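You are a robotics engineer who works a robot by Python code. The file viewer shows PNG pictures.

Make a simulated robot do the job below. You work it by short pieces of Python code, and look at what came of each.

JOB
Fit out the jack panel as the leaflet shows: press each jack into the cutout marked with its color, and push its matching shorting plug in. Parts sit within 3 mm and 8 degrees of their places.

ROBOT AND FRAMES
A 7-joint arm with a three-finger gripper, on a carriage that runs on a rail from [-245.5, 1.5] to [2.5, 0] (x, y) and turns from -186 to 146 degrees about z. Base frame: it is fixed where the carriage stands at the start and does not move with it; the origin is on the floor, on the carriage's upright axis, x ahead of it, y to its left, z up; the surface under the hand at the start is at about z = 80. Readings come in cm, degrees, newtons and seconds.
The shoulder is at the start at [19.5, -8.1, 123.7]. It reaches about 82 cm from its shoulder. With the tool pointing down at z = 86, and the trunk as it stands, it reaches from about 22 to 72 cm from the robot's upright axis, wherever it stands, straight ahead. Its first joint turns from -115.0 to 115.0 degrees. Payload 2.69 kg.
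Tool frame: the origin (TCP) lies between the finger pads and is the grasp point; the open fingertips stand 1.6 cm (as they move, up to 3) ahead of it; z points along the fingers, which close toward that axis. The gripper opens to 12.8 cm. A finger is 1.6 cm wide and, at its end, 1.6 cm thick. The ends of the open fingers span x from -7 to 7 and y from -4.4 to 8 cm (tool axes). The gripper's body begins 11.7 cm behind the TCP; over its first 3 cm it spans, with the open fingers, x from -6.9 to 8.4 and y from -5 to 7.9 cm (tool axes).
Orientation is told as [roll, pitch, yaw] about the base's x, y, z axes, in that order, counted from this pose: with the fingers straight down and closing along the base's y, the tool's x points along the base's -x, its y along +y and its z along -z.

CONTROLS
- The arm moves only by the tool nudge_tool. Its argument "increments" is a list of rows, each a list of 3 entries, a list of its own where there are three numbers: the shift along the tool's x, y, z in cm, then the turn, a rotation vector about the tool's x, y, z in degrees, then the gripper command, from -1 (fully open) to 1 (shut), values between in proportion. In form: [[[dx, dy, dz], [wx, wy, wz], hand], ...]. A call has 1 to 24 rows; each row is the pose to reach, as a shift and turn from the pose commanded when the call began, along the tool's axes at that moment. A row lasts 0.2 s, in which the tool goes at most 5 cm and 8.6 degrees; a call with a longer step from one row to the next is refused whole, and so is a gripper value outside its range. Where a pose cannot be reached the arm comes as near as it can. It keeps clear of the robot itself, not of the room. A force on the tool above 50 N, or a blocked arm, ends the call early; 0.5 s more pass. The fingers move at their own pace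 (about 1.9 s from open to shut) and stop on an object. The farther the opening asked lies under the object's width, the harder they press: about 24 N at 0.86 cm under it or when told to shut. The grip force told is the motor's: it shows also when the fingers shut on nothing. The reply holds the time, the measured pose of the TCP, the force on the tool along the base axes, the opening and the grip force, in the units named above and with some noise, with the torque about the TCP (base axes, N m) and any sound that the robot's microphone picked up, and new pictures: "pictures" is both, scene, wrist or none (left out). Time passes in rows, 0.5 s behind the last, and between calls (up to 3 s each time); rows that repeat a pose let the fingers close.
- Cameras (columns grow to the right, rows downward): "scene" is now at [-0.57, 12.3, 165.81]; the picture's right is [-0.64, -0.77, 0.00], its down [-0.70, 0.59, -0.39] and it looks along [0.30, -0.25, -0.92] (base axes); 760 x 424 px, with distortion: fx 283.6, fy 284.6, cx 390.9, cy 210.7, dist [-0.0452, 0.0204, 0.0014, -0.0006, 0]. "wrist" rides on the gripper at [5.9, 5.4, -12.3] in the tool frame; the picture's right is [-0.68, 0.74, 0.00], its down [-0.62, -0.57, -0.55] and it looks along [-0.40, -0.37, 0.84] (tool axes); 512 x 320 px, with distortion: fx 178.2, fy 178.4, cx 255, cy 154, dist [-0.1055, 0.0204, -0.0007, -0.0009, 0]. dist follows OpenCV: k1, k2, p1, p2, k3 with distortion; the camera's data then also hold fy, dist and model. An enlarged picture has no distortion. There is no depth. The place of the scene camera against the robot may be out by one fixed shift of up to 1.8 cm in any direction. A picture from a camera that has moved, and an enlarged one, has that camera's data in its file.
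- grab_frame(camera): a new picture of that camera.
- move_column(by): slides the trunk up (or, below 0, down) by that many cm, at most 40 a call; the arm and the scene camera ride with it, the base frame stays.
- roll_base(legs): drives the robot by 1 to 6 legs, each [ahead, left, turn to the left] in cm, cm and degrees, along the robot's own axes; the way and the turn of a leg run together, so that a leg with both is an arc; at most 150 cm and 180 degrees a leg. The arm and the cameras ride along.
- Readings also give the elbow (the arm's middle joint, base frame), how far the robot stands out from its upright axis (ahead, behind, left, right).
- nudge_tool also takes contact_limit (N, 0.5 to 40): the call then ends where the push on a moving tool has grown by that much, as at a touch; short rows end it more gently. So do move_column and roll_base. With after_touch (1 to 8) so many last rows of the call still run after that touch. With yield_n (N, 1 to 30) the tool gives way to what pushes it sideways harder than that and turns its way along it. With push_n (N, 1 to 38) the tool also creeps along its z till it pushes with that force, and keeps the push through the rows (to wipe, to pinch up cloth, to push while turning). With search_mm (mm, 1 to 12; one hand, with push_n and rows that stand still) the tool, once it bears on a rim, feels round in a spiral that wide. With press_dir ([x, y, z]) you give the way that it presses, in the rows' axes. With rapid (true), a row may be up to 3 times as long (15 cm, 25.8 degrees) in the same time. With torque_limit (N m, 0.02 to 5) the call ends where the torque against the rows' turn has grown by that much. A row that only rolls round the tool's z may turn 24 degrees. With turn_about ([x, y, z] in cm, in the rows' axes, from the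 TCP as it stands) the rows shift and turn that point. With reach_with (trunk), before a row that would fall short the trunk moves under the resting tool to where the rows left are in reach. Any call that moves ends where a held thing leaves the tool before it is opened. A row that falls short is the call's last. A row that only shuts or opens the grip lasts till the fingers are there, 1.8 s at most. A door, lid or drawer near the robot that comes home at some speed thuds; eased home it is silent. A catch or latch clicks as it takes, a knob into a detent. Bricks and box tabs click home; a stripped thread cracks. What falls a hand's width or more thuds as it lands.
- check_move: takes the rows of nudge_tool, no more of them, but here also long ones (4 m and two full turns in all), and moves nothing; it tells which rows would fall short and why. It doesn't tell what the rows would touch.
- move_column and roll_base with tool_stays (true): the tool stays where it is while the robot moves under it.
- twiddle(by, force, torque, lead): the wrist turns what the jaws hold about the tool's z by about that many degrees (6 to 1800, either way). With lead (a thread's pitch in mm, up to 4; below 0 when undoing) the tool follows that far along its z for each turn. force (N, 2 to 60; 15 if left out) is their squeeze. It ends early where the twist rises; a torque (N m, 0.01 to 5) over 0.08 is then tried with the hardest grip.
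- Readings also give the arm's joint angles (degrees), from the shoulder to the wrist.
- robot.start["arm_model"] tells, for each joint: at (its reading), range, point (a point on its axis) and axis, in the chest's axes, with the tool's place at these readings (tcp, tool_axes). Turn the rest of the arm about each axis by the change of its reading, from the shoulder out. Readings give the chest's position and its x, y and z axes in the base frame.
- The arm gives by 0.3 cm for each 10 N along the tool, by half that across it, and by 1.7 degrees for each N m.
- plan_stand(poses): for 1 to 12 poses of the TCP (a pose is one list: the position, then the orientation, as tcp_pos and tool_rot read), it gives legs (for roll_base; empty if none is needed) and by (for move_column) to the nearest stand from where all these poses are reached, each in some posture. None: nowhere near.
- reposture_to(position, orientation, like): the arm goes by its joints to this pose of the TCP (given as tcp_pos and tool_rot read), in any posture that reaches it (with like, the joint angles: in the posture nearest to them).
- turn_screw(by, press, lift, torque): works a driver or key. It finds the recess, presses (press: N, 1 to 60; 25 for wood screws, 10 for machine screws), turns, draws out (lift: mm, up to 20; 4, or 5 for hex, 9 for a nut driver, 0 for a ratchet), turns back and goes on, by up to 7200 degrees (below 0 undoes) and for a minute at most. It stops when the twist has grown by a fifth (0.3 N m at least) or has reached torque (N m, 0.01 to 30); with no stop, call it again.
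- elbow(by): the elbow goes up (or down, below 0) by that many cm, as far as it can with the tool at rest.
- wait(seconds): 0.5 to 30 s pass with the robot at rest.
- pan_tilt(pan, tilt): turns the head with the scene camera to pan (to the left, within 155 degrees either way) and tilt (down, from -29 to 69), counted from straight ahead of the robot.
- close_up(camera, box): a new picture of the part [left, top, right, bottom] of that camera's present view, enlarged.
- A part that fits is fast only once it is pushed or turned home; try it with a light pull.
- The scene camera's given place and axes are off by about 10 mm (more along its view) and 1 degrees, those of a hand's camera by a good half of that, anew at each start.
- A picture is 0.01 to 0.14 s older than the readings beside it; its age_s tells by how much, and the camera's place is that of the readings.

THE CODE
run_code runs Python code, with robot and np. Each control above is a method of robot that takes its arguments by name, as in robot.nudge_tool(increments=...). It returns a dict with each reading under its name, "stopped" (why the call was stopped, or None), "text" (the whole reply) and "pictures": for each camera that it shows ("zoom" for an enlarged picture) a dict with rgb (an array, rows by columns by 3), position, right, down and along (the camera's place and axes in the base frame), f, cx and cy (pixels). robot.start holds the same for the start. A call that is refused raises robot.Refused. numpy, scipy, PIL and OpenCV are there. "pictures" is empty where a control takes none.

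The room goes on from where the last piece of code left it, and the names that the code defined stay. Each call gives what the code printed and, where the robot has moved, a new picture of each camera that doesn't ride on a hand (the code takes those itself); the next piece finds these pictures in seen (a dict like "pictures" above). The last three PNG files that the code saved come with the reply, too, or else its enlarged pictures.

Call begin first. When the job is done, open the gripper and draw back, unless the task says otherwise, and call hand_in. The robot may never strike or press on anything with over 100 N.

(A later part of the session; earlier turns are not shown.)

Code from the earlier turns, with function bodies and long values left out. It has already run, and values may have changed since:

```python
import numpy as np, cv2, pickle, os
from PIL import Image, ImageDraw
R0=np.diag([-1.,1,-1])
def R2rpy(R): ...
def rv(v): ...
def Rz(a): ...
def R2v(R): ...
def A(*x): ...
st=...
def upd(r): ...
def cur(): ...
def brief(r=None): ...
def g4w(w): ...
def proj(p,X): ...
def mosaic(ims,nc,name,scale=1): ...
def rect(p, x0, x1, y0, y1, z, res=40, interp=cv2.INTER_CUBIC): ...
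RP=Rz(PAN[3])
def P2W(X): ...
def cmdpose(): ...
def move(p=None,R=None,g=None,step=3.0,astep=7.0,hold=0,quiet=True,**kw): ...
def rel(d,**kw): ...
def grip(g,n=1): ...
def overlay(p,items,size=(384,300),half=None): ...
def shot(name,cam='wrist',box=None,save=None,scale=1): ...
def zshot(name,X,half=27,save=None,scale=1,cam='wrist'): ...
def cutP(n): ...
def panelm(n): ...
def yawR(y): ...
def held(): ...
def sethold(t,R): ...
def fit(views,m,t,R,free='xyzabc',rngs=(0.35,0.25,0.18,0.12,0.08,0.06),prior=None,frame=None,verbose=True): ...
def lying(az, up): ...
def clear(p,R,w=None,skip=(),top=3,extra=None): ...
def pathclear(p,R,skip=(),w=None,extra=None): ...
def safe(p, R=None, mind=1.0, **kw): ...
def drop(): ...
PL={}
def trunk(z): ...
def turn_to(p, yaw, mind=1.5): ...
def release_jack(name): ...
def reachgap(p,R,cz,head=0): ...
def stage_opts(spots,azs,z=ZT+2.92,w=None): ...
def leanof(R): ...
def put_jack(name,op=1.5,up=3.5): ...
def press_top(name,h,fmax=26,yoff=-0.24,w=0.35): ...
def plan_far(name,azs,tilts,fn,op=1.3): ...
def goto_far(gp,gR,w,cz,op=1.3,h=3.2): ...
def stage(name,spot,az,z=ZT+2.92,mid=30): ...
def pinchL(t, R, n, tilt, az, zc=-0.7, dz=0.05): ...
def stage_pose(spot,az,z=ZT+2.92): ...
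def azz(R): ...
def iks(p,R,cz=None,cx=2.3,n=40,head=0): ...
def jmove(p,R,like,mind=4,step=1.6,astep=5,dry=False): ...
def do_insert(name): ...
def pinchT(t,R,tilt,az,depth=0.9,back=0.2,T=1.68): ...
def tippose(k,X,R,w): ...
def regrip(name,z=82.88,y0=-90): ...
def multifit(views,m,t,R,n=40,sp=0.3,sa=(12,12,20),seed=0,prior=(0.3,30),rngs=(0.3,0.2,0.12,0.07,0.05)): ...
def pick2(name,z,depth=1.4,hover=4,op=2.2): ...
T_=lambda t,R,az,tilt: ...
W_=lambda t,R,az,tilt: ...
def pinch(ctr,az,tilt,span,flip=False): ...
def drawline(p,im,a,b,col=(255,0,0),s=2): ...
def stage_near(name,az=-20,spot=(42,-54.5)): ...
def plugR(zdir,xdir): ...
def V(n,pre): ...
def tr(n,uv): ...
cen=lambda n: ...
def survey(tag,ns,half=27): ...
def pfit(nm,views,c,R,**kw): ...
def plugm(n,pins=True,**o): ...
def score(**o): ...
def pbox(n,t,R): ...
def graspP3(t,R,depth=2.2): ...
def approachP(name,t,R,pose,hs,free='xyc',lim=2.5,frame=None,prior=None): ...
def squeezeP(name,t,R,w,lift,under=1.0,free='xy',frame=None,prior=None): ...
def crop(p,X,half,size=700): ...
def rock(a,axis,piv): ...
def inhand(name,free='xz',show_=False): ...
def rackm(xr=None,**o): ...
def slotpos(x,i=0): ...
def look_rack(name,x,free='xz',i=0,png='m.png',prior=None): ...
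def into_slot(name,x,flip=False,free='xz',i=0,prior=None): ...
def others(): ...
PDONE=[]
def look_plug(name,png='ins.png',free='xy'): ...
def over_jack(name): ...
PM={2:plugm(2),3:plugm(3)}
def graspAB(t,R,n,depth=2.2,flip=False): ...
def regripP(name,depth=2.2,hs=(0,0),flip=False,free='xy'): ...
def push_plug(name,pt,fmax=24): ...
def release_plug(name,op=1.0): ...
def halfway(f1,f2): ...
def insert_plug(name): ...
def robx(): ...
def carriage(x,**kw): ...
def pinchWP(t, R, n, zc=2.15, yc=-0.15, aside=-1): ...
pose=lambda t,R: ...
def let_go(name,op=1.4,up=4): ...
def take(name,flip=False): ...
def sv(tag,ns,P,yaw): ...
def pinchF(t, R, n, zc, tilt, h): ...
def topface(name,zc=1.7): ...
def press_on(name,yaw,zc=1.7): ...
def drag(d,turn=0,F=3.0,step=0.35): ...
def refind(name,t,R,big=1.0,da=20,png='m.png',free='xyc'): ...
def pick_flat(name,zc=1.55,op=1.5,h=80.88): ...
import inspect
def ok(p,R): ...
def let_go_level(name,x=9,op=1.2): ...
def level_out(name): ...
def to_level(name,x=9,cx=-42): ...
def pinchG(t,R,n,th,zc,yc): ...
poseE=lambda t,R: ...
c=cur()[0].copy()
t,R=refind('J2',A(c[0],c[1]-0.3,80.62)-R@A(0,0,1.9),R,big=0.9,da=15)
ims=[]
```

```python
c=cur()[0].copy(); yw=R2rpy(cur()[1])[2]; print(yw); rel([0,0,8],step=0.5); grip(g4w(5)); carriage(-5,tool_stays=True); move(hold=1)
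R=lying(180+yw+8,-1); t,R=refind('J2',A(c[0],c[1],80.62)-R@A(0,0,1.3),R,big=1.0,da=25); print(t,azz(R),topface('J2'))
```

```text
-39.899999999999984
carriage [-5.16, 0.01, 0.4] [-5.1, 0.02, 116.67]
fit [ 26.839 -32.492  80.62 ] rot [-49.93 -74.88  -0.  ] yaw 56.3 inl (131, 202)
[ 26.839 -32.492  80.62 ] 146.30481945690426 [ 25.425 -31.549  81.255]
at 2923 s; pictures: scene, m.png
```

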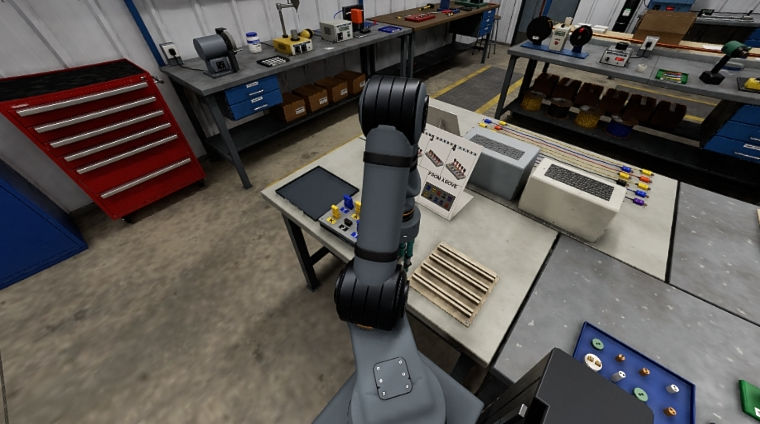

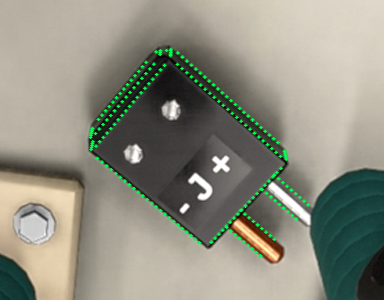

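```python
press_on('J2',56,zc=1.55); rel([0,0,-0.1],step=0.1,hold=2); print(st.r.get('mean force')); ims=[]
for d,tn in (((0.6,-0.9),-28),((0.4,-1.8),-28),((0.1,-5.0),0)):
    print(clear(cmdpose()[0]+A(*d,0),Rz(tn)@cmdpose()[1],0.45,skip=('pJ2','table'),top=2))
    r=drag(d,turn=tn,F=4.5,step=0.3); ims.append(zshot('h',cur()[0]-A(0,0,3),50)['rgb'])
    if r['stopped']: break
mosaic(ims,len(ims),'z1.png')
```

```text
touch True [25.59, -31.59, 84.03] expected z 84.06
[0.12, 0.44, 2.07]
[(0.87, 'panel', 'Ck1'), (1.88, 'rack', 'Btip')]
drag [26.06, -32.49, 83.84] [-0.42, 0.82, 4.04] None
[(0.82, 'panel', 'Ck1'), (1.8, 'rack', 'Btip')]
drag [26.57, -34.3, 83.95] [0.04, 1.66, 4.78] None
[(0.87, 'panel', 'Ck1'), (2.04, 'rack', 'Btip')]
drag [26.61, -39.24, 83.82] [0.02, 1.24, 3.88] None
at 2943 s; pictures: scene, z1.png
```

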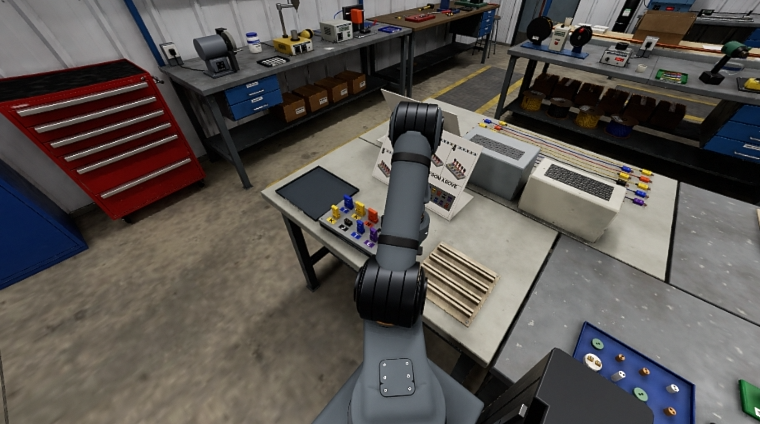

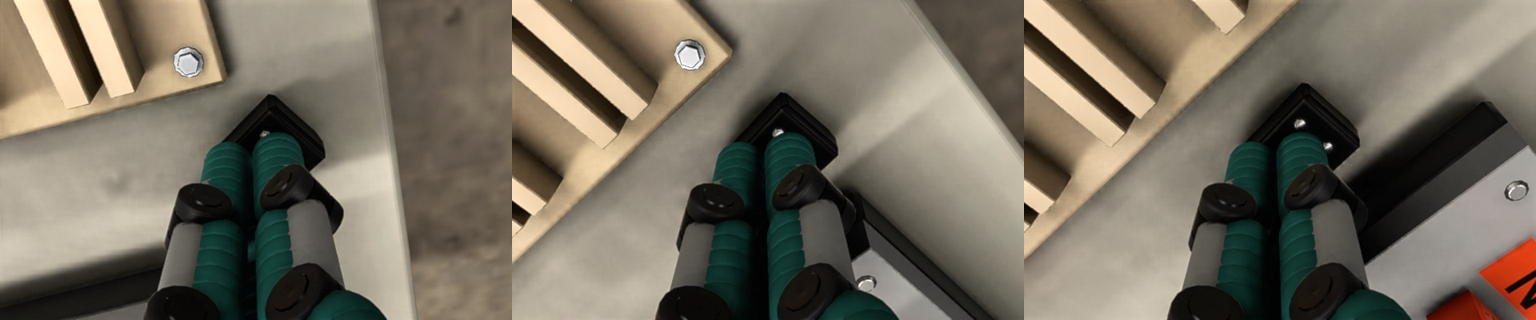

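```python
def relook(name,az,back=1.0):
    c=cur()[0].copy(); rel([0,0,6.5],step=0.6); grip(g4w(4.5)); move(hold=1); R=lying(az,-1); t,R=refind(name,A(c[0],c[1],80.62)-R@A(0,0,back),R,big=1.1,da=15); print(t,azz(R),topface(name))
    if st.fitq[0]<0.4*st.fitq[1]: raise RuntimeError('lost')
    return t,R
t,R=relook('J2',90,0.8)
press_on('J2',azz(R)-90,zc=2.0); rel([0,0,-0.1],step=0.1,hold=2)
for d in ((26.75-cmdpose()[0][0],-5.0),(0.1,-4.5)):
    print(clear(cmdpose()[0]+A(*d,0),cmdpose()[1],0.45,skip=('pJ2','table'),top=2)); r=drag(d,F=4,step=0.3)
    if r['stopped']: break
t,R=relook('J2',azz(R),1.2)
```

```text
SOUND ['stopped in row 3: the held thing left the tool; the commanded pose is now the measured one'] t 2943.8
t 2943.8 p [26.59, -39.36, 84.26] rot [0.3, 0.0, -0.3] F [0.4, -0.4, -0.1] T [0.01, 0.01, -0.01] w 0.38 gf 0.1 q [47.4, 14.6, 45.8, 120.9, -3.4, 15.5, -65.8] STOP: stopped in row 3: the held thing left the tool; the commanded pose is now the measured one
   >> joints allow a turn about the tool's z of: [250.0, -120.0]
   >> stopped in row 3: the held thing left the tool; the commanded pose is now the measured one
   err [-0.02 -0.12 -6.06] 0.0
fit [ 26.924 -40.316  80.62 ] rot [-89.691  -7.45    0.   ] yaw 4.7 inl (102, 157)
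[ 26.924 -40.316  80.62 ] 94.7484099106764 [ 26.783 -38.621  81.255]
Traceback (most recent call last):
  File "code196", line 6, in <module>
    press_on('J2',azz(R)-90,zc=2.0); rel([0,0,-0.1],step=0.1,hold=2)
    ~~~~~~~~^^^^^^^^^^^^^^^^^^^^^^^
  File "code135", line 4, in press_on
    X=topface(name,zc); drop(); st.lock=False; grip(g4w(0.45)); turn_to(X+A(0,0,9),yaw); safe(X+A(0,0,2.8+1.2),mind=0.5)
                                                                ~~~~~~~^^^^^^^^^^^^^^^^
RuntimeError: too near: (1.04, 'pJ2', 'Btip')
at 2946 s; pictures: scene, m.png
```

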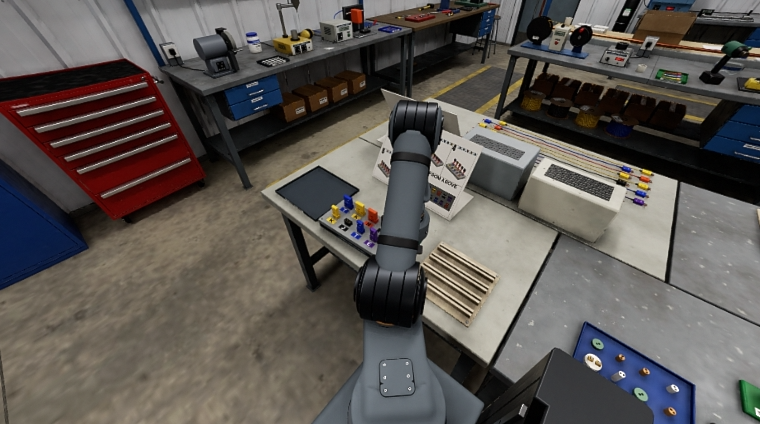

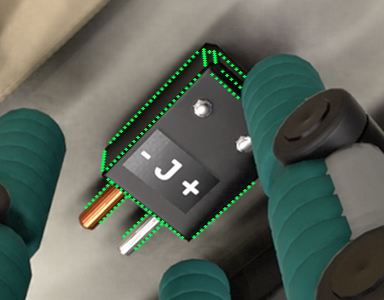

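```python
brief(); print(clear(*cmdpose(),4.5,skip=('pJ2','table'),top=3))
def up(dz,step=0.6):
    z=cmdpose()[0][2]+dz
    for i in range(3):
        move(A(*cmdpose()[0][:2],z),step=step)
        if abs(cur()[0][2]-z)<0.4: return
    raise RuntimeError('lift failed')
up(9); grip(g4w(5)); move(hold=1)
t,R=refind('J2',*PL['J2'],big=0.5,da=8)
c=P2W(cutP('N2')); p=zshot('s',c+A(0,0,1),60); pm=panelm('N2'); p['occ']=[(PM[2],*PL['N2'])]+others()
pt,pR=fit([p],pm,c,RP,'xyc',rngs=(0.4,0.3,0.2,0.12,0.08)); print('panel shift',pt-c,R2v(pR@RP.T)); Image.fromarray(overlay(p,[(pm,pt,pR)],size=(500,400),half=7)).save('z1.png')
```

```text
t 2946.3 p [26.69, -39.3, 84.36] rot [0.2, -0.1, -0.3] F [0.4, 0.2, 0.1] T [0.02, 0.0, -0.03] w 0.42 gf 0.0 q [47.3, 14.6, 45.7, 121.1, -3.4, 15.4, -65.7] STOP: None
   >> mean force: [-0.43, -0.13, -0.02]
   >> joints allow a turn about the tool's z of: [250.0, -120.0]
[(-0.14, 'panel', 'Ctip'), (0.76, 'rack', 'Btip'), (0.94, 'rails1', 'Btip')]
fit [ 26.902 -40.122  80.62 ] rot [-89.637  -8.08    0.   ] yaw 5.2 inl (133, 208)
fit [ 34.288 -37.517  84.072] rot [0. 0. 0.] yaw 2.5 inl (110, 152)
panel shift [0.045 0.068 0.   ] [0.    0.    0.004]
at 2951 s; pictures: scene, m.png, z1.png
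```

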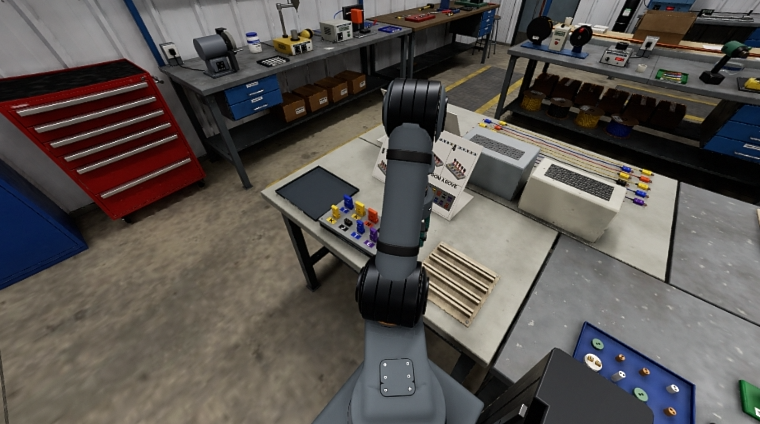

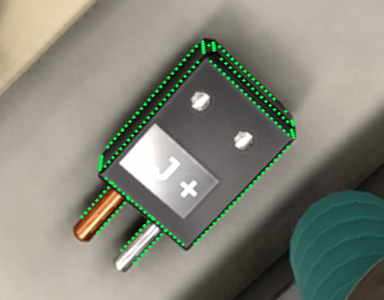

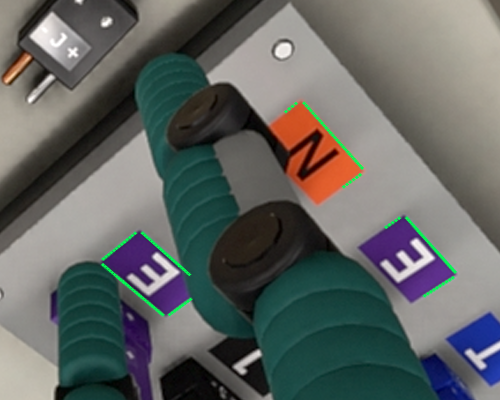

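```python
def relook(name,az,back=1.0):
    c=cur()[0].copy(); up(9); grip(g4w(4.5)); move(hold=1); R=lying(az,-1); t,R=refind(name,A(c[0],c[1],80.62)-R@A(0,0,back),R,big=1.1,da=15); print(t,azz(R),topface(name))
    if st.fitq[0]<0.4*st.fitq[1]: raise RuntimeError('lost')
    return t,R
press_on('J2',azz(R)-90,zc=2.0); rel([0,0,-0.1],step=0.1,hold=2)
for d in ((26.75-cmdpose()[0][0],-5.0),(0.1,-4.5)):
    print(clear(cmdpose()[0]+A(*d,0),cmdpose()[1],0.45,skip=('pJ2','table'),top=2)); r=drag(d,F=4,step=0.3)
    if r['stopped']: break
t,R=relook('J2',azz(R),1.2)
```

```text
touch True [26.69, -38.3, 83.97] expected z 84.06
[(0.84, 'panel', 'Ck1'), (2.12, 'rack', 'Btip')]
drag [26.77, -43.39, 83.97] [-0.07, 1.49, 4.06] None
[(1.05, 'panel', 'Ck1'), (2.27, 'rack', 'Btip')]
drag [26.9, -47.67, 83.99] [0.03, 1.93, 3.83] None
fit [ 26.916 -48.742  80.62 ] rot [-89.492  -9.546   0.   ] yaw 6.1 inl (152, 208)
[ 26.916 -48.742  80.62 ] 96.08867997274548 [ 26.735 -47.051  81.255]
at 2973 s; pictures: scene, m.png
```

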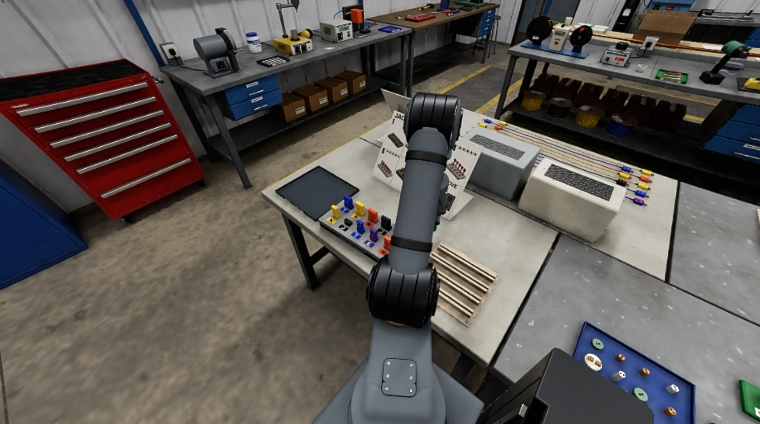

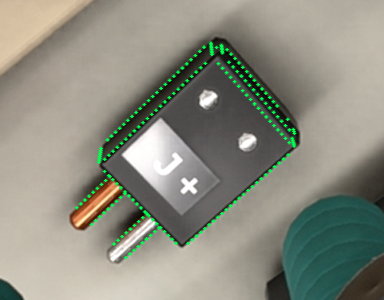

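```python
press_on('J2',azz(R)-90,zc=2.0); rel([0,0,-0.1],step=0.1,hold=2)
for d in ((0.3,-4.5),(1.2,-4.0)):
    print(clear(cmdpose()[0]+A(*d,0),cmdpose()[1],0.45,skip=('pJ2','table'),top=2)); r=drag(d,F=4,step=0.3)
    if r['stopped']: break
t,R=relook('J2',azz(R),1.2)
gp,gR,w=pinchF(t,R,2,1.6,0,80.88); print(clear(gp,gR,w+1.5,skip=('table','pJ2'),top=3))
```

```text
touch True [26.74, -46.74, 83.93] expected z 84.06
[(2.37, 'rack', 'Btip'), (2.76, 'panel', 'Ak1')]
   SOUND ['stopped in row 16: the held thing left the tool; the commanded pose is now the measured one'] t 2983.9
drag [26.94, -50.74, 84.13] None stopped in row 16: the held thing left the tool; the commanded pose is now the measured one
fit [ 27.119 -51.67   80.62 ] rot [-89.458  -9.862  -0.   ] yaw 6.3 inl (122, 208)
[ 27.119 -51.67   80.62 ] 96.29105187849207 [ 26.933 -49.98   81.255]
[(0.17, 'rack', 'Btip'), (1.2, 'rails3', 'Bk1'), (1.44, 'panel', 'Ck1')]
at 2989 s; pictures: scene, m.png
```

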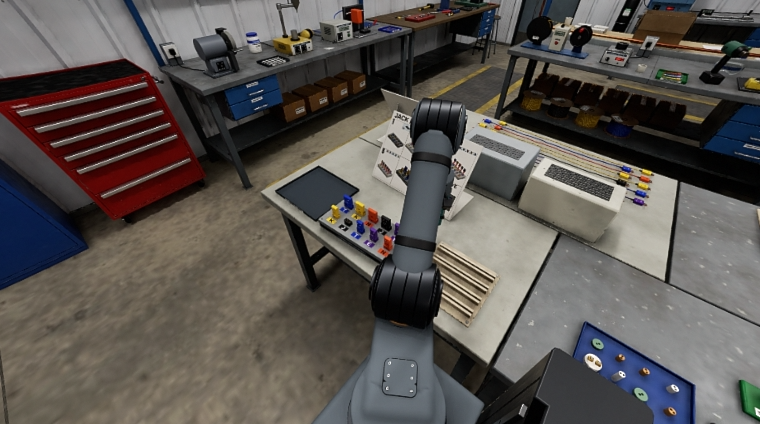

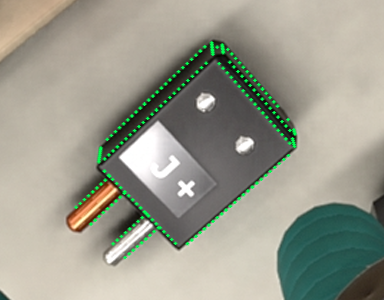

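```python
press_on('J2',azz(R)-90,zc=2.0); rel([0,0,-0.1],step=0.1,hold=2)
d=(1.8,-4.0); print(clear(cmdpose()[0]+A(*d,0),cmdpose()[1],0.45,skip=('pJ2','table'),top=2)); r=drag(d,F=4,step=0.3)
t,R=relook('J2',azz(R),1.4)
gp,gR,w=pinchF(t,R,2,1.6,0,80.88); c=clear(gp,gR,w+1.4,skip=('table','pJ2'),top=3); print(c)
if c[0][0]>0.6: st.skip=('pJ2',); f1,f2=pick_flat('J2',zc=1.6,op=1.4); brief()
```

```text
touch True [26.97, -49.69, 83.85] expected z 84.06
[(3.47, 'panel', 'Ak1'), (3.97, 'rack', 'Btip')]
drag [28.81, -53.64, 83.98] [-0.72, 1.12, 3.93] None
fit [ 28.727 -55.235  80.62 ] rot [-89.354 -10.764  -0.   ] yaw 6.9 inl (125, 208)
[ 28.727 -55.235  80.62 ] 96.86876457931527 [ 28.523 -53.548  81.255]
[(1.39, 'panel', 'Ak1'), (1.81, 'rack', 'Btip'), (3.27, 'rails3', 'Bk1')]
[(0.53, 'pJ2', 'Ctip'), (1.39, 'panel', 'Ak1'), (1.81, 'rack', 'Btip')]
fit [ 28.809 -55.241  80.62 ] rot [-89.331 -10.951   0.   ] yaw 7.0 inl (151, 175)
fit [ 28.808 -55.208  80.62 ] rot [-89.315 -11.084  -0.   ] yaw 7.1 inl (135, 173)
fit [ 28.771 -55.179  80.62 ] rot [-89.299 -11.213   0.   ] yaw 7.2 inl (141, 172)
floor True -0.07
fit [ 28.824 -55.234  80.62 ] rot [-89.3   -11.206   0.   ] yaw 7.2 inl (138, 174)
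grip 2.99 expected 3.18 18.9 [0.1, -0.16, 0.16]
fit [ 28.736 -55.157  83.62 ] rot [-89.43  -10.116   0.   ] yaw 6.5 inl (65, 109)
fit [ 28.738 -55.16   83.62 ] rot [-89.451  -9.209   1.011] yaw 6.5 inl (74, 108)
free fit: turn [0.085 0.63  1.288] shift [-0.076  0.     0.085]
hold [-0.048 -2.77   2.46 ]
t 3024.3 p [28.31, -52.48, 86.21] rot [-0.1, 0.0, 7.3] F [0.8, 0.0, -0.4] T [0.0, 0.02, -0.01] w 2.99 gf 19.0 q [56.3, 8.7, 56.7, 82.8, -12.1, 46.9, -84.3] STOP: None
   >> joints allow a turn about the tool's z of: [270.0, -90.0]
at 3025 s; pictures: scene, g.png
```

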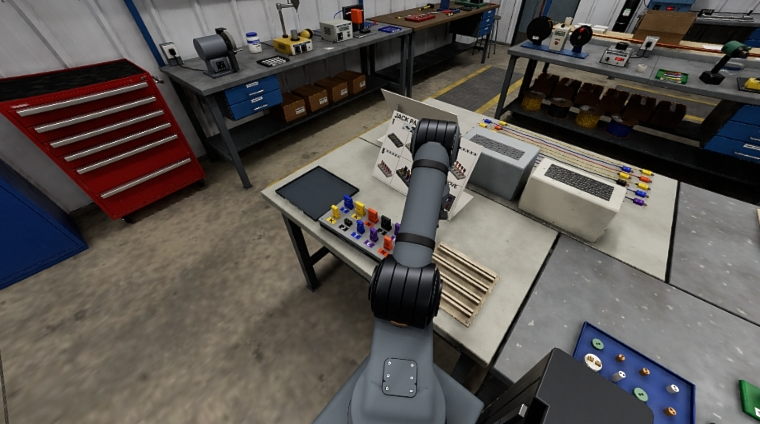

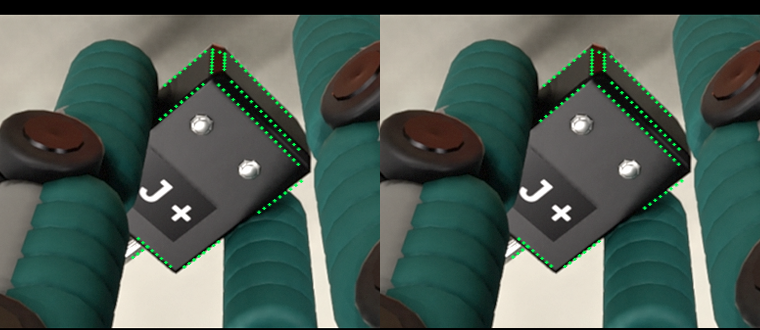

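```python
sethold(*f1); safe(A(*cmdpose()[0][:2],97),mind=0.3); t2,R2=to_level('J2')
if st.fitq[0]>0.55*st.fitq[1]: halfway(held(),(t2,R2))
h=into_slot('J2',9,flip=True,free='xz',prior=(0.05,1))
if h<0.5: let_go_level('J2')
os.remove('g.png')
```

```text
carriage [-41.59, 0.62, 0.5] [-41.63, 0.21, 116.66]
(np.float64(-90.46147998841815), np.float64(90.0)) [(0.49, 'rails0', 'Btip'), (1.45, 'rack', 'Bk1'), (1.89, 'table', 'Bprox')]
jmove to [   5.    1.   75.  112. -130.  110. -120.] 38 rows, clearance (10.55, 'rails0', 'Ctip')
t 3070.7 p [9.12, -33.57, 87.26] rot [89.9, -0.6, 179.5] F [-1.2, 0.4, -0.8] T [0.0, 0.0, 0.01] w 2.99 gf 18.2 q [19.3, -17.5, 94.6, 89.7, -126.2, 109.6, -121.6] STOP: None
   >> mean force: [0.3, 0.29, -0.36]
   >> joints allow a turn about the tool's z of: [360.0, -50.0]
fit [  9.005 -36.031  84.499] rot [ 1.085  0.254 -0.003] yaw 178.2 inl (73, 108)
turn [-1.079 -0.338 -1.361] shift [ 0.002 -0.019  0.017]
fit [  9.016 -36.041  84.508] rot [ 0.542  0.099 -0.001] yaw 178.8 inl (74, 109)
fit [ 11.735 -36.007  82.172] rot [0. 0. 0.] yaw -0.4 inl (203, 216)
plug vs slot [ 0.02  -0.05   2.336] rack shift [-0.004  0.08  -0.041]
fit [  8.993 -35.991  84.026] rot [0. 0. 0.] yaw 179.6 inl (72, 109)
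fit [ 11.744 -35.953  82.234] rot [0. 0. 0.] yaw -0.6 inl (198, 204)
plug vs slot [-0.011 -0.066  1.792] rack shift [0.005 0.134 0.021]
dy 0 height 1.78 [1.2, 0.5, 0.6]
dy 0.12 height 1.71 [0.1, -0.2, -0.6]
dy -0.12 height 1.61 [0.1, 0.1, -0.6]
dy 0.24 height 1.62 [-0.3, -0.1, 1.0]
dy -0.24 height 0.60 [0.0, -0.3, -1.1]
seated at 0.25 [0.4, 0.7, 0.8]
fit [  8.92  -36.366  82.23 ] rot [0. 0. 0.] yaw 179.5 inl (77, 160)
at 3099 s; pictures: scene, m.png, put.png
```

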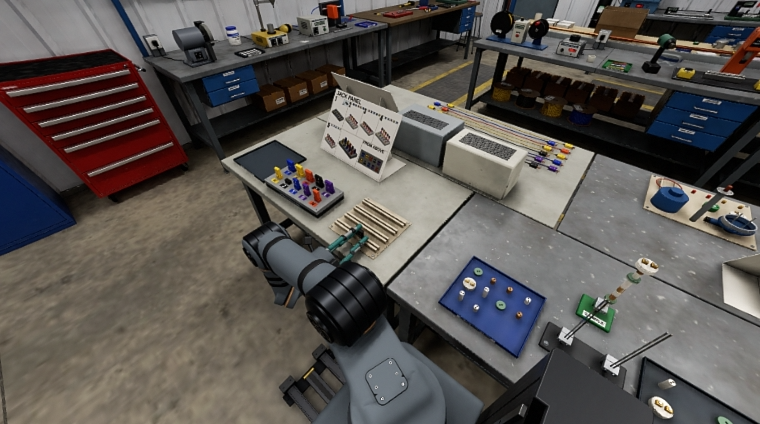

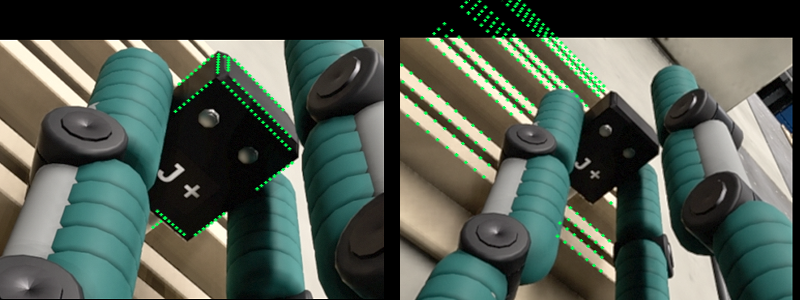

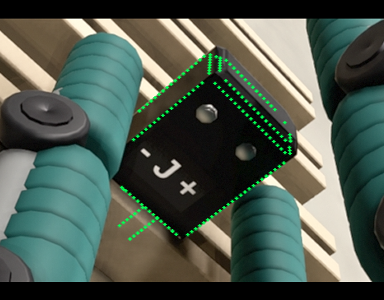

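```python
level_out('J2'); f1,f2=take('J2',flip=False); brief()
```

```text
jmove to [ 39.  -1.  38.  75. -22.  79. -40.] 38 rows, clearance (7.74, 'pJ2', 'Ctip')
fit [  9.083 -36.049  82.23 ] rot [0. 0. 0.] yaw 179.5 inl (115, 187)
fit [  9.12 -35.94  82.23] rot [0. 0. 0.] yaw 179.5 inl (148, 186)
fit [  9.081 -35.923  82.23 ] rot [0. 0. 0.] yaw 179.5 inl (161, 186)
fit [  9.041 -35.923  82.23 ] rot [0. 0. 0.] yaw 179.5 inl (162, 186)
fit [  8.996 -35.925  82.23 ] rot [0. 0. 0.] yaw 179.5 inl (161, 186)
grip 1.69 expected 1.71 21.9 [-0.16, -0.05, 0.16]
fit [  8.98 -35.89  84.83] rot [-0. -0.  0.] yaw 179.5 inl (90, 140)
fit [  8.984 -35.887  84.833] rot [ 0.228 -0.2    0.   ] yaw 179.7 inl (88, 139)
free fit: turn [-0.229  0.198  0.158] shift [ 0.013 -0.039  0.003]
hold [0.651 0.325 4.059]
t 3128.7 p [8.29, -35.92, 88.79] rot [-0.1, -0.1, -150.5] F [-0.3, 0.3, -0.4] T [0.02, -0.02, 0.0] w 1.69 gf 22.4 q [11.8, 38.0, 52.9, 83.2, -13.7, 51.4, 87.6] STOP: None
   >> joints allow a turn about the tool's z of: [90.0, -270.0]
at 3129 s; pictures: scene, g.png
```

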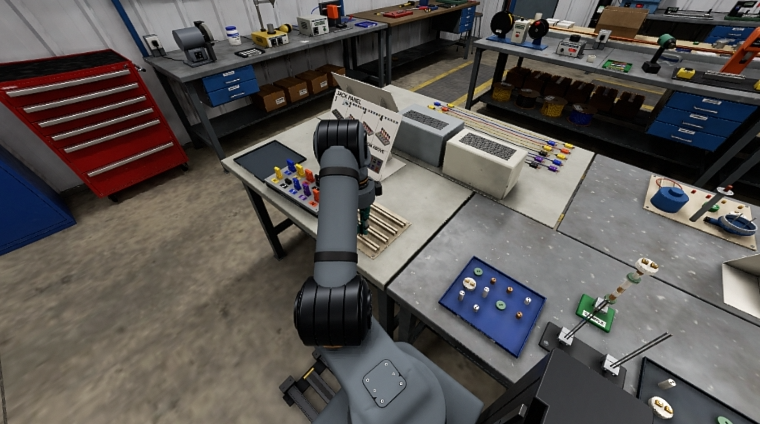

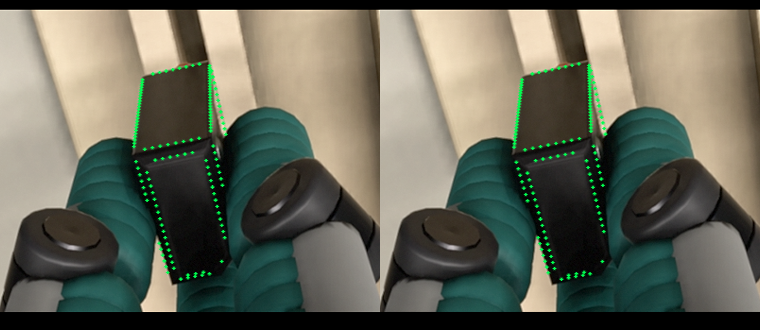

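```python
safe(A(*cmdpose()[0][:2],100),mind=0.3); turn_to(A(11,-38,100),32); carriage(2.5); res=insert_plug('J2'); print(res); brief()
```

```text
carriage [2.38, 0.1, 0.5] [2.12, 0.01, 116.7]
plug in panel frame [ 0.077 -0.062  4.055] [ 0.044  0.129 -0.   ] jack [0.047 0.008 1.5  ] (97, 140) (264, 301) (85, 111) hold [0.647 0.323 4.057]
plug in panel frame [-0.07   0.101  3.282] [0.001 0.032 0.006] jack [0.049 0.015 1.5  ] (86, 141) (257, 288) (77, 90) hold [0.678 0.359 4.057]
plug in panel frame [ 0.03  -0.014  3.299] [0.003 0.003 0.028] jack [0.048 0.012 1.5  ] (84, 141) (258, 289) (74, 91) hold [0.678 0.36  4.057]
try (0, 0) first touch 3.02 now 2.97 2.96 [1.41 1.28 6.73]
try (0.1, 0) first touch 2.51 now 2.51 2.49 [ 0.8  0.  -0.5]
   SOUND ['heard: snap'] t 3162.6
[(2.51, 2.1), (2.36, 2.8), (2.32, 2.7), (2.23, 4.6), (2.03, 5.5), (2.04, 8.0), (2.01, 9.8), (1.8, 8.2), (1.46, 7.8), (1.45, 10.7), (1.44, 16.0)] side [-0.24  0.52]
pull test [-0.13 -0.14 -2.92] moved 0.0
J2 plug base over panel 1.70 (119, 186)
True
t 3171.9 p [53.04, -36.66, 93.27] rot [0.1, -0.1, 32.5] F [0.1, 0.4, 0.3] T [0.0, 0.0, 0.02] w 5.06 gf 0.1 q [39.5, 0.3, 44.9, 88.0, -14.4, 54.8, -86.6] STOP: None
   >> mean force: [-0.23, 0.01, -0.03]
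   >> joints allow a turn about the tool's z of: [280.0, -90.0]
at 3172 s; pictures: scene, ins.png, seat.png
```

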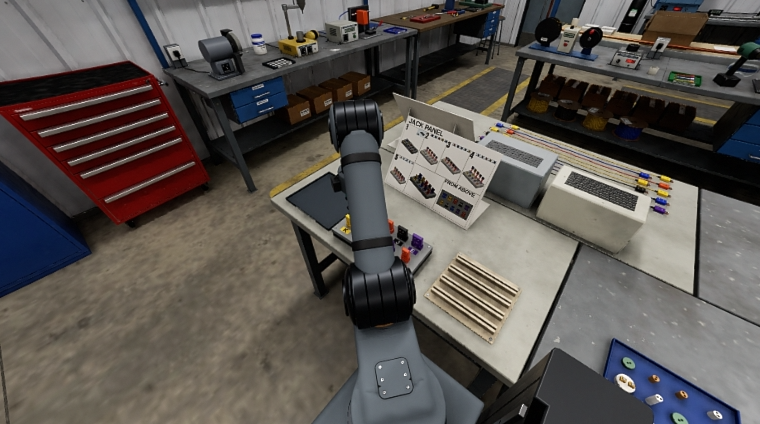

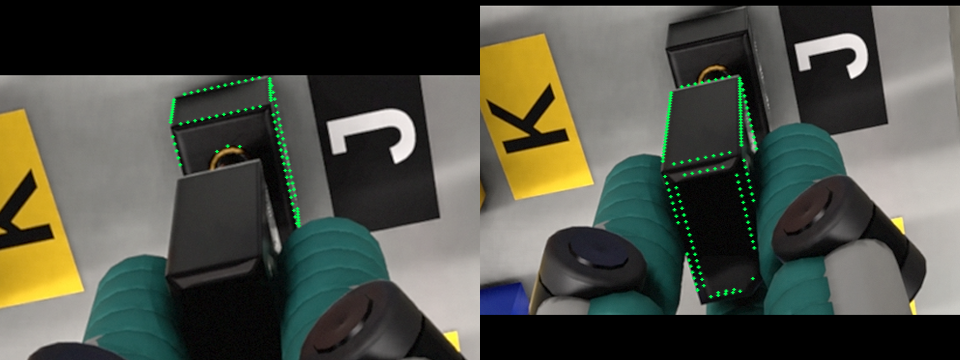

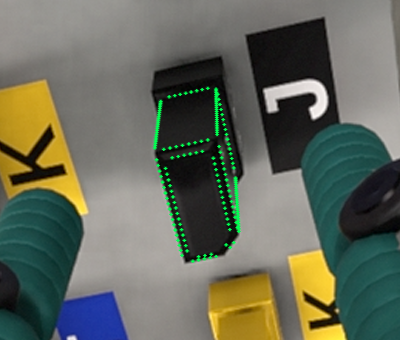

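```python
print(PDONE); st.skip=(); drop(); safe(A(*cmdpose()[0][:2],101),mind=0.3); grip(g4w(1.0)); safe(A(55,-36,103),yawR(-20))
RL=Rz(180)@rv(A(90,0,0))@R0; print(RL)
jmove(A(53,-31.5,99),RL,[4,0,70,100,-129,109,-130]); safe(A(53,-27,92),RL,mind=1.5); move(hold=1); brief()
p=shot('t0',save='w.png',scale=2)
```

```text
['J3', 'T3', 'K3', 'N3', 'E3', 'N2', 'K2', 'T2', 'E2', 'J2']
[[ 1. -0. -0.]
 [-0. -0. -1.]
 [ 0.  1. -0.]]
jmove to [   5.    0.   71.  115. -130.  110. -119.] 38 rows, clearance (5.71, 'pE2', 'Ctip')
t 3189.7 p [53.21, -26.91, 92.07] rot [89.8, -0.1, -179.9] F [-0.2, 0.2, -0.1] T [0.02, 0.0, -0.01] w 1.02 gf 0.0 q [11.4, -18.8, 84.9, 101.7, -117.0, 107.9, -118.2] STOP: None
   >> mean force: [0.08, -0.1, 0.55]
   >> joints allow a turn about the tool's z of: [360.0, -50.0]
at 3190 s; pictures: scene, w.png
```

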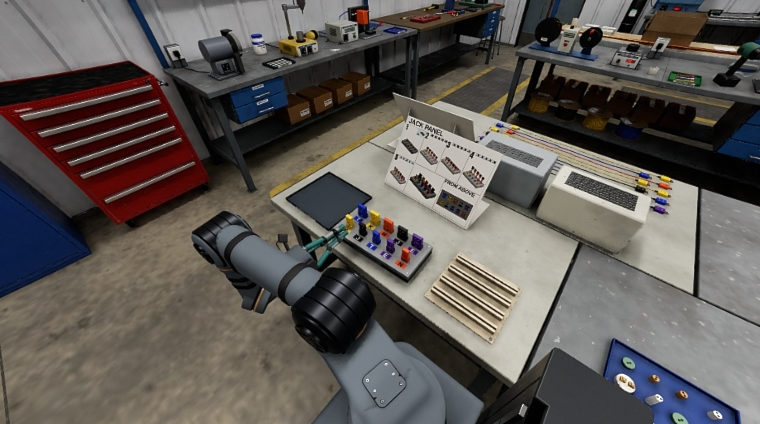

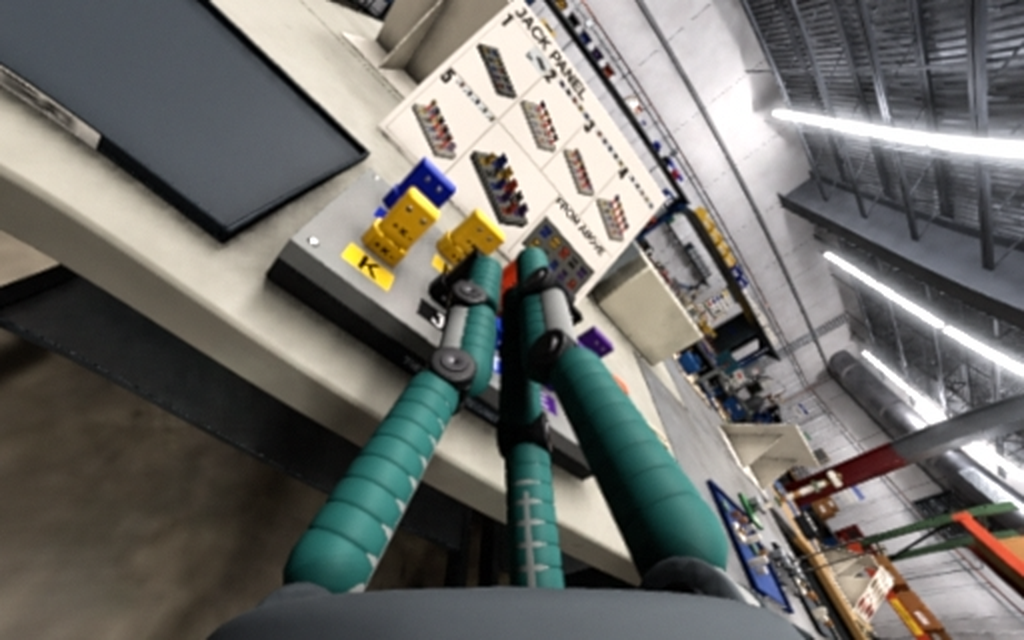

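```python
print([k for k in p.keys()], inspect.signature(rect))
def face(name,p,S=60):
    c=P2W(cutP(name)); xs=np.arange(2.4,-2.4,-1/S); zs=np.arange(5.5,-0.6,-1/S); X,Z=np.meshgrid(xs,zs)
    P=c+X[...,None]*RP[:,0]+0.635*RP[:,1]+Z[...,None]*RP[:,2]; uv=proj(p,P.reshape(-1,3)); uv=np.array(uv)[:,:2].reshape(*X.shape,2).astype(np.float32)
    im=cv2.remap(p['rgb'],uv[...,0],uv[...,1],cv2.INTER_CUBIC)
    for z in (0,1.5,4.85): r=int((5.5-z)*S); im[r,:18]=(0,255,0); im[r,-18:]=(0,255,0)
    return im
FI={}
safe(A(50,-26,90),RL,mind=1.5)
for k,(f,b) in enumerate((('K2','T3'),('J2','K3'),('T2','N3'),('E2','J3'),('N2','E3'))):
    x=P2W(cutP(f))[0]-3.2-5.9; d=x-cmdpose()[0][0]
    if k==0: safe(A(x,-26,90),RL,mind=1.5)
    else:
        c=pathclear(cmdpose()[0]+A(d,0,0),cmdpose()[1],st.skip); assert c[0]>1.5,c
        upd(robot.roll_base(legs=[[d,0,0]])); st.cmd=None
    move(hold=1)
    for nm in (f,b): FI[nm]=face(nm,zshot('s',P2W(cutP(nm))+A(0,0.6,2.4),28))
mosaic([FI[n] for n in ('T3','K3','N3','J3','E3','K2','J2','T2','E2','N2')],5,'side.png')
```

```text
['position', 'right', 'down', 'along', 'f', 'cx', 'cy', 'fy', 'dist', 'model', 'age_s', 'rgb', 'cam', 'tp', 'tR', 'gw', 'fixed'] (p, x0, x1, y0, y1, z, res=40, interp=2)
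at 3199 s; pictures: scene, side.png
```

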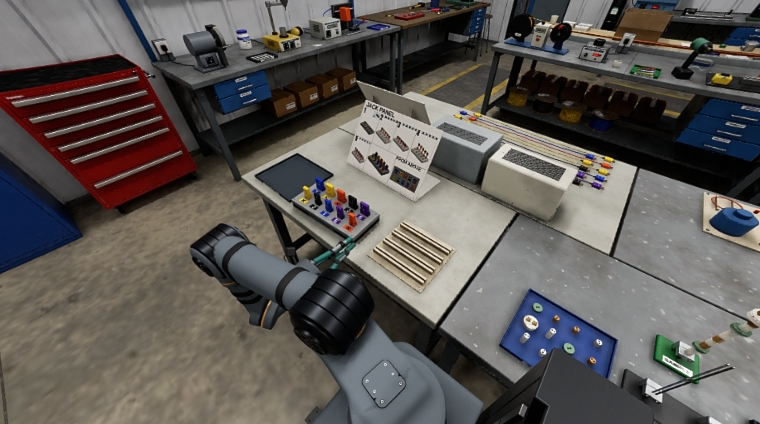

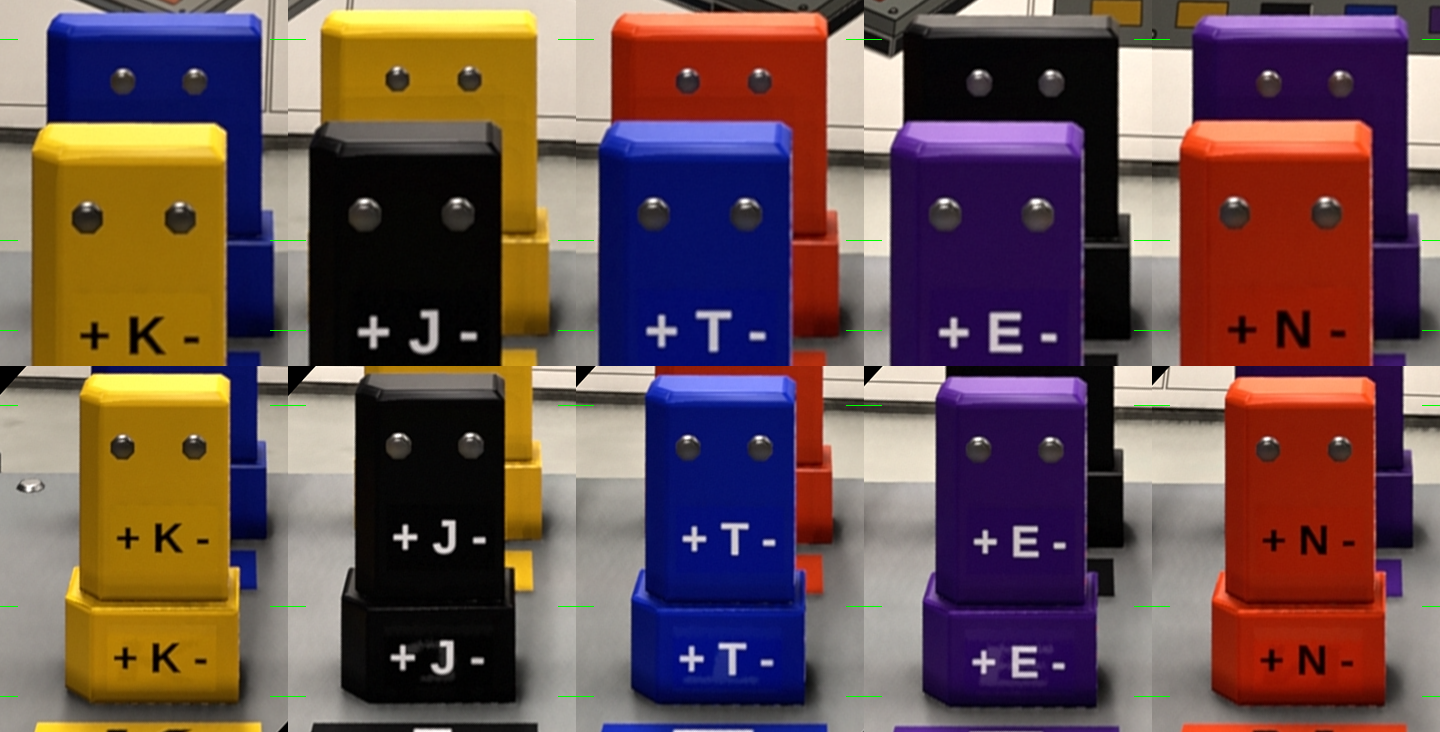

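```python
x=cmdpose()[0][0]; safe(A(x,-27,99),RL,mind=1.5); safe(A(robx()+51,-31.5,99),RL,mind=1.5)
jmove(A(robx()+53,-36,104),yawR(-20),[40,0,38,80,-20,70,-36]); carriage(0); grip(-1)
turn_to(A(46,-37,108),-45); move(hold=1); brief()
p=zshot('s',A(46.3,-39.5,86),58); im=rect(p,27,66,-52,-26,85.5,res=25); Image.fromarray(im).save('top.png')
r=upd(robot.close_up(camera='scene',box=[370,110,510,230])) if False else robot.close_up(camera='scene',box=[370,110,520,230])
Image.fromarray(r['pictures']['zoom']['rgb']).save('leaf.png')
p=shot('t0',save='w.png',scale=2)
```

```text
jmove to [ 39.  -2.  38.  73. -23.  81. -41.] 38 rows, clearance (9.97, 'pN2', 'Ctip')
carriage [0.2, 0.23, 0.8] [0.62, 0.01, 116.58]
t 3216.3 p [45.78, -37.08, 108.14] rot [0.3, 0.0, -45.0] F [0.5, -0.3, 0.0] T [0.01, 0.02, 0.01] w 12.78 gf 0.1 q [31.6, 16.9, 26.2, 83.9, -23.5, 82.9, -27.1] STOP: None
   >> mean force: [-0.51, 0.39, 0.13]
   >> joints allow a turn about the tool's z of: [220.0, -150.0]
at 3216 s; pictures: scene, top.png, leaf.png, w.png
```

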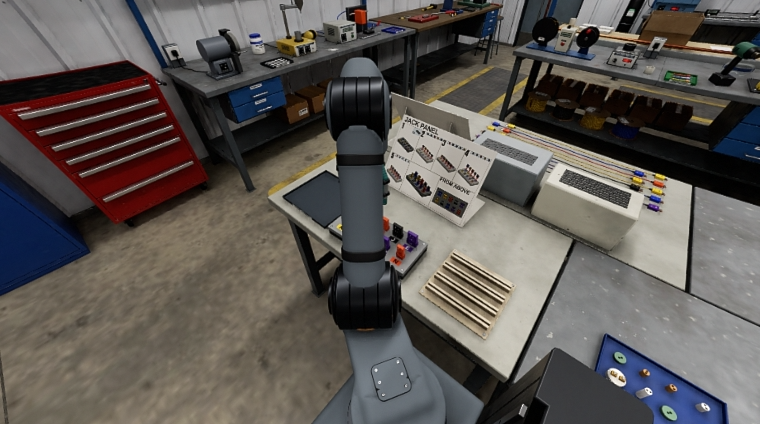

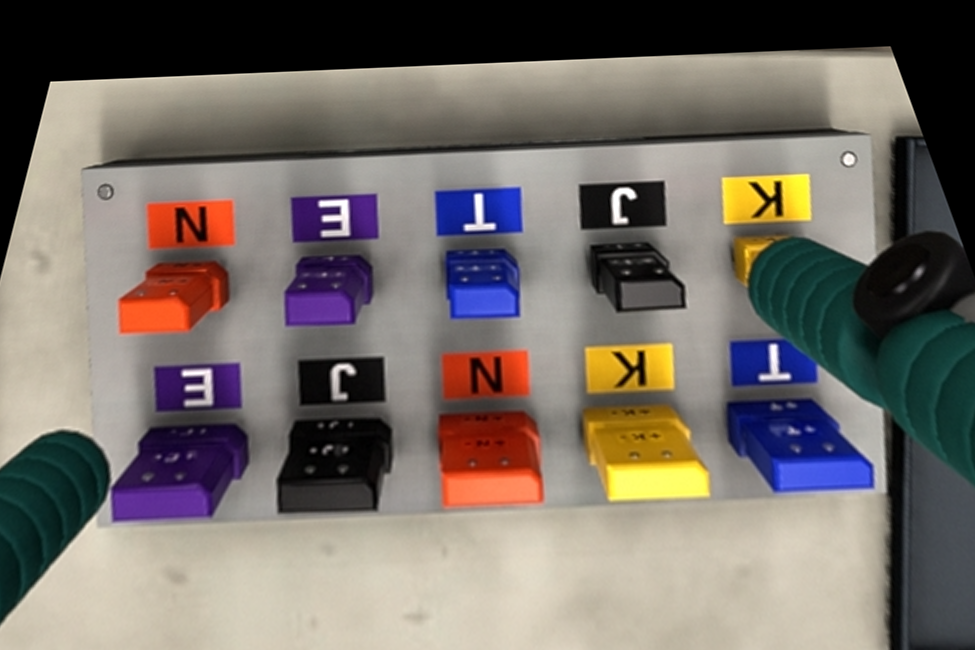

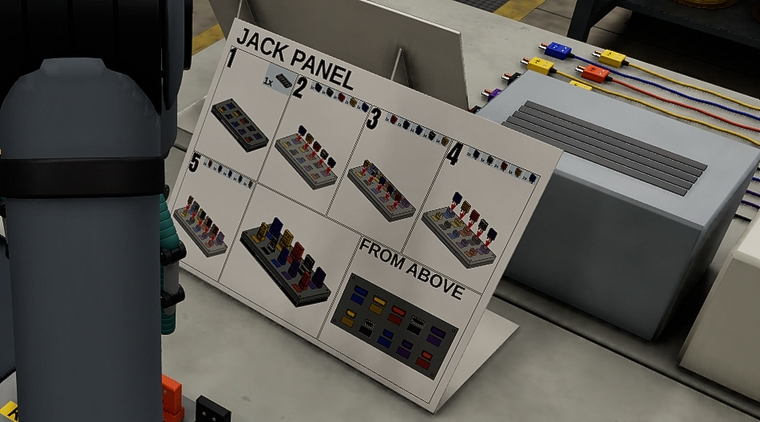

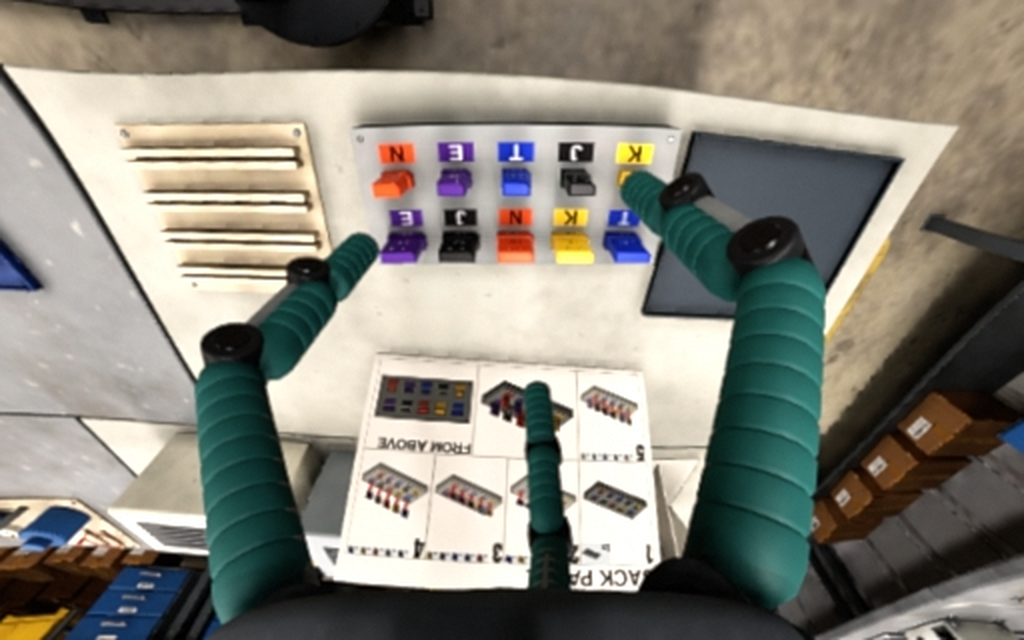

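```python
safe(A(52,-16,110),yawR(-20)); move(hold=2); brief()
r=robot.close_up(camera='scene',box=[290,165,470,300]); Image.fromarray(r['pictures']['zoom']['rgb']).save('final.png')
```

```text
t 3220.2 p [52.02, -16.07, 110.0] rot [0.0, -0.1, -20.0] F [0.0, -0.3, 0.3] T [-0.04, 0.01, -0.01] w 12.78 gf 0.0 q [13.3, 9.2, 12.8, 100.3, -22.4, 78.9, -24.6] STOP: None
   >> mean force: [-0.1, -0.38, -0.03]
   >> joints allow a turn about the tool's z of: [210.0, -160.0]
at 3220 s; pictures: scene, final.png
```

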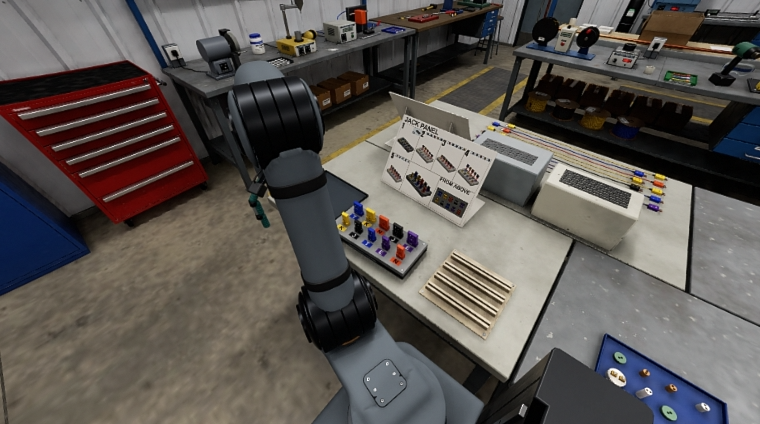

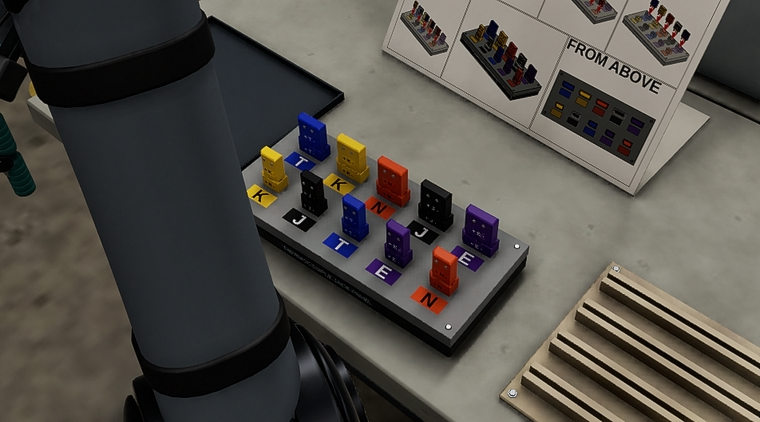

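Request:
hand_in()

```text
Handed in.
```

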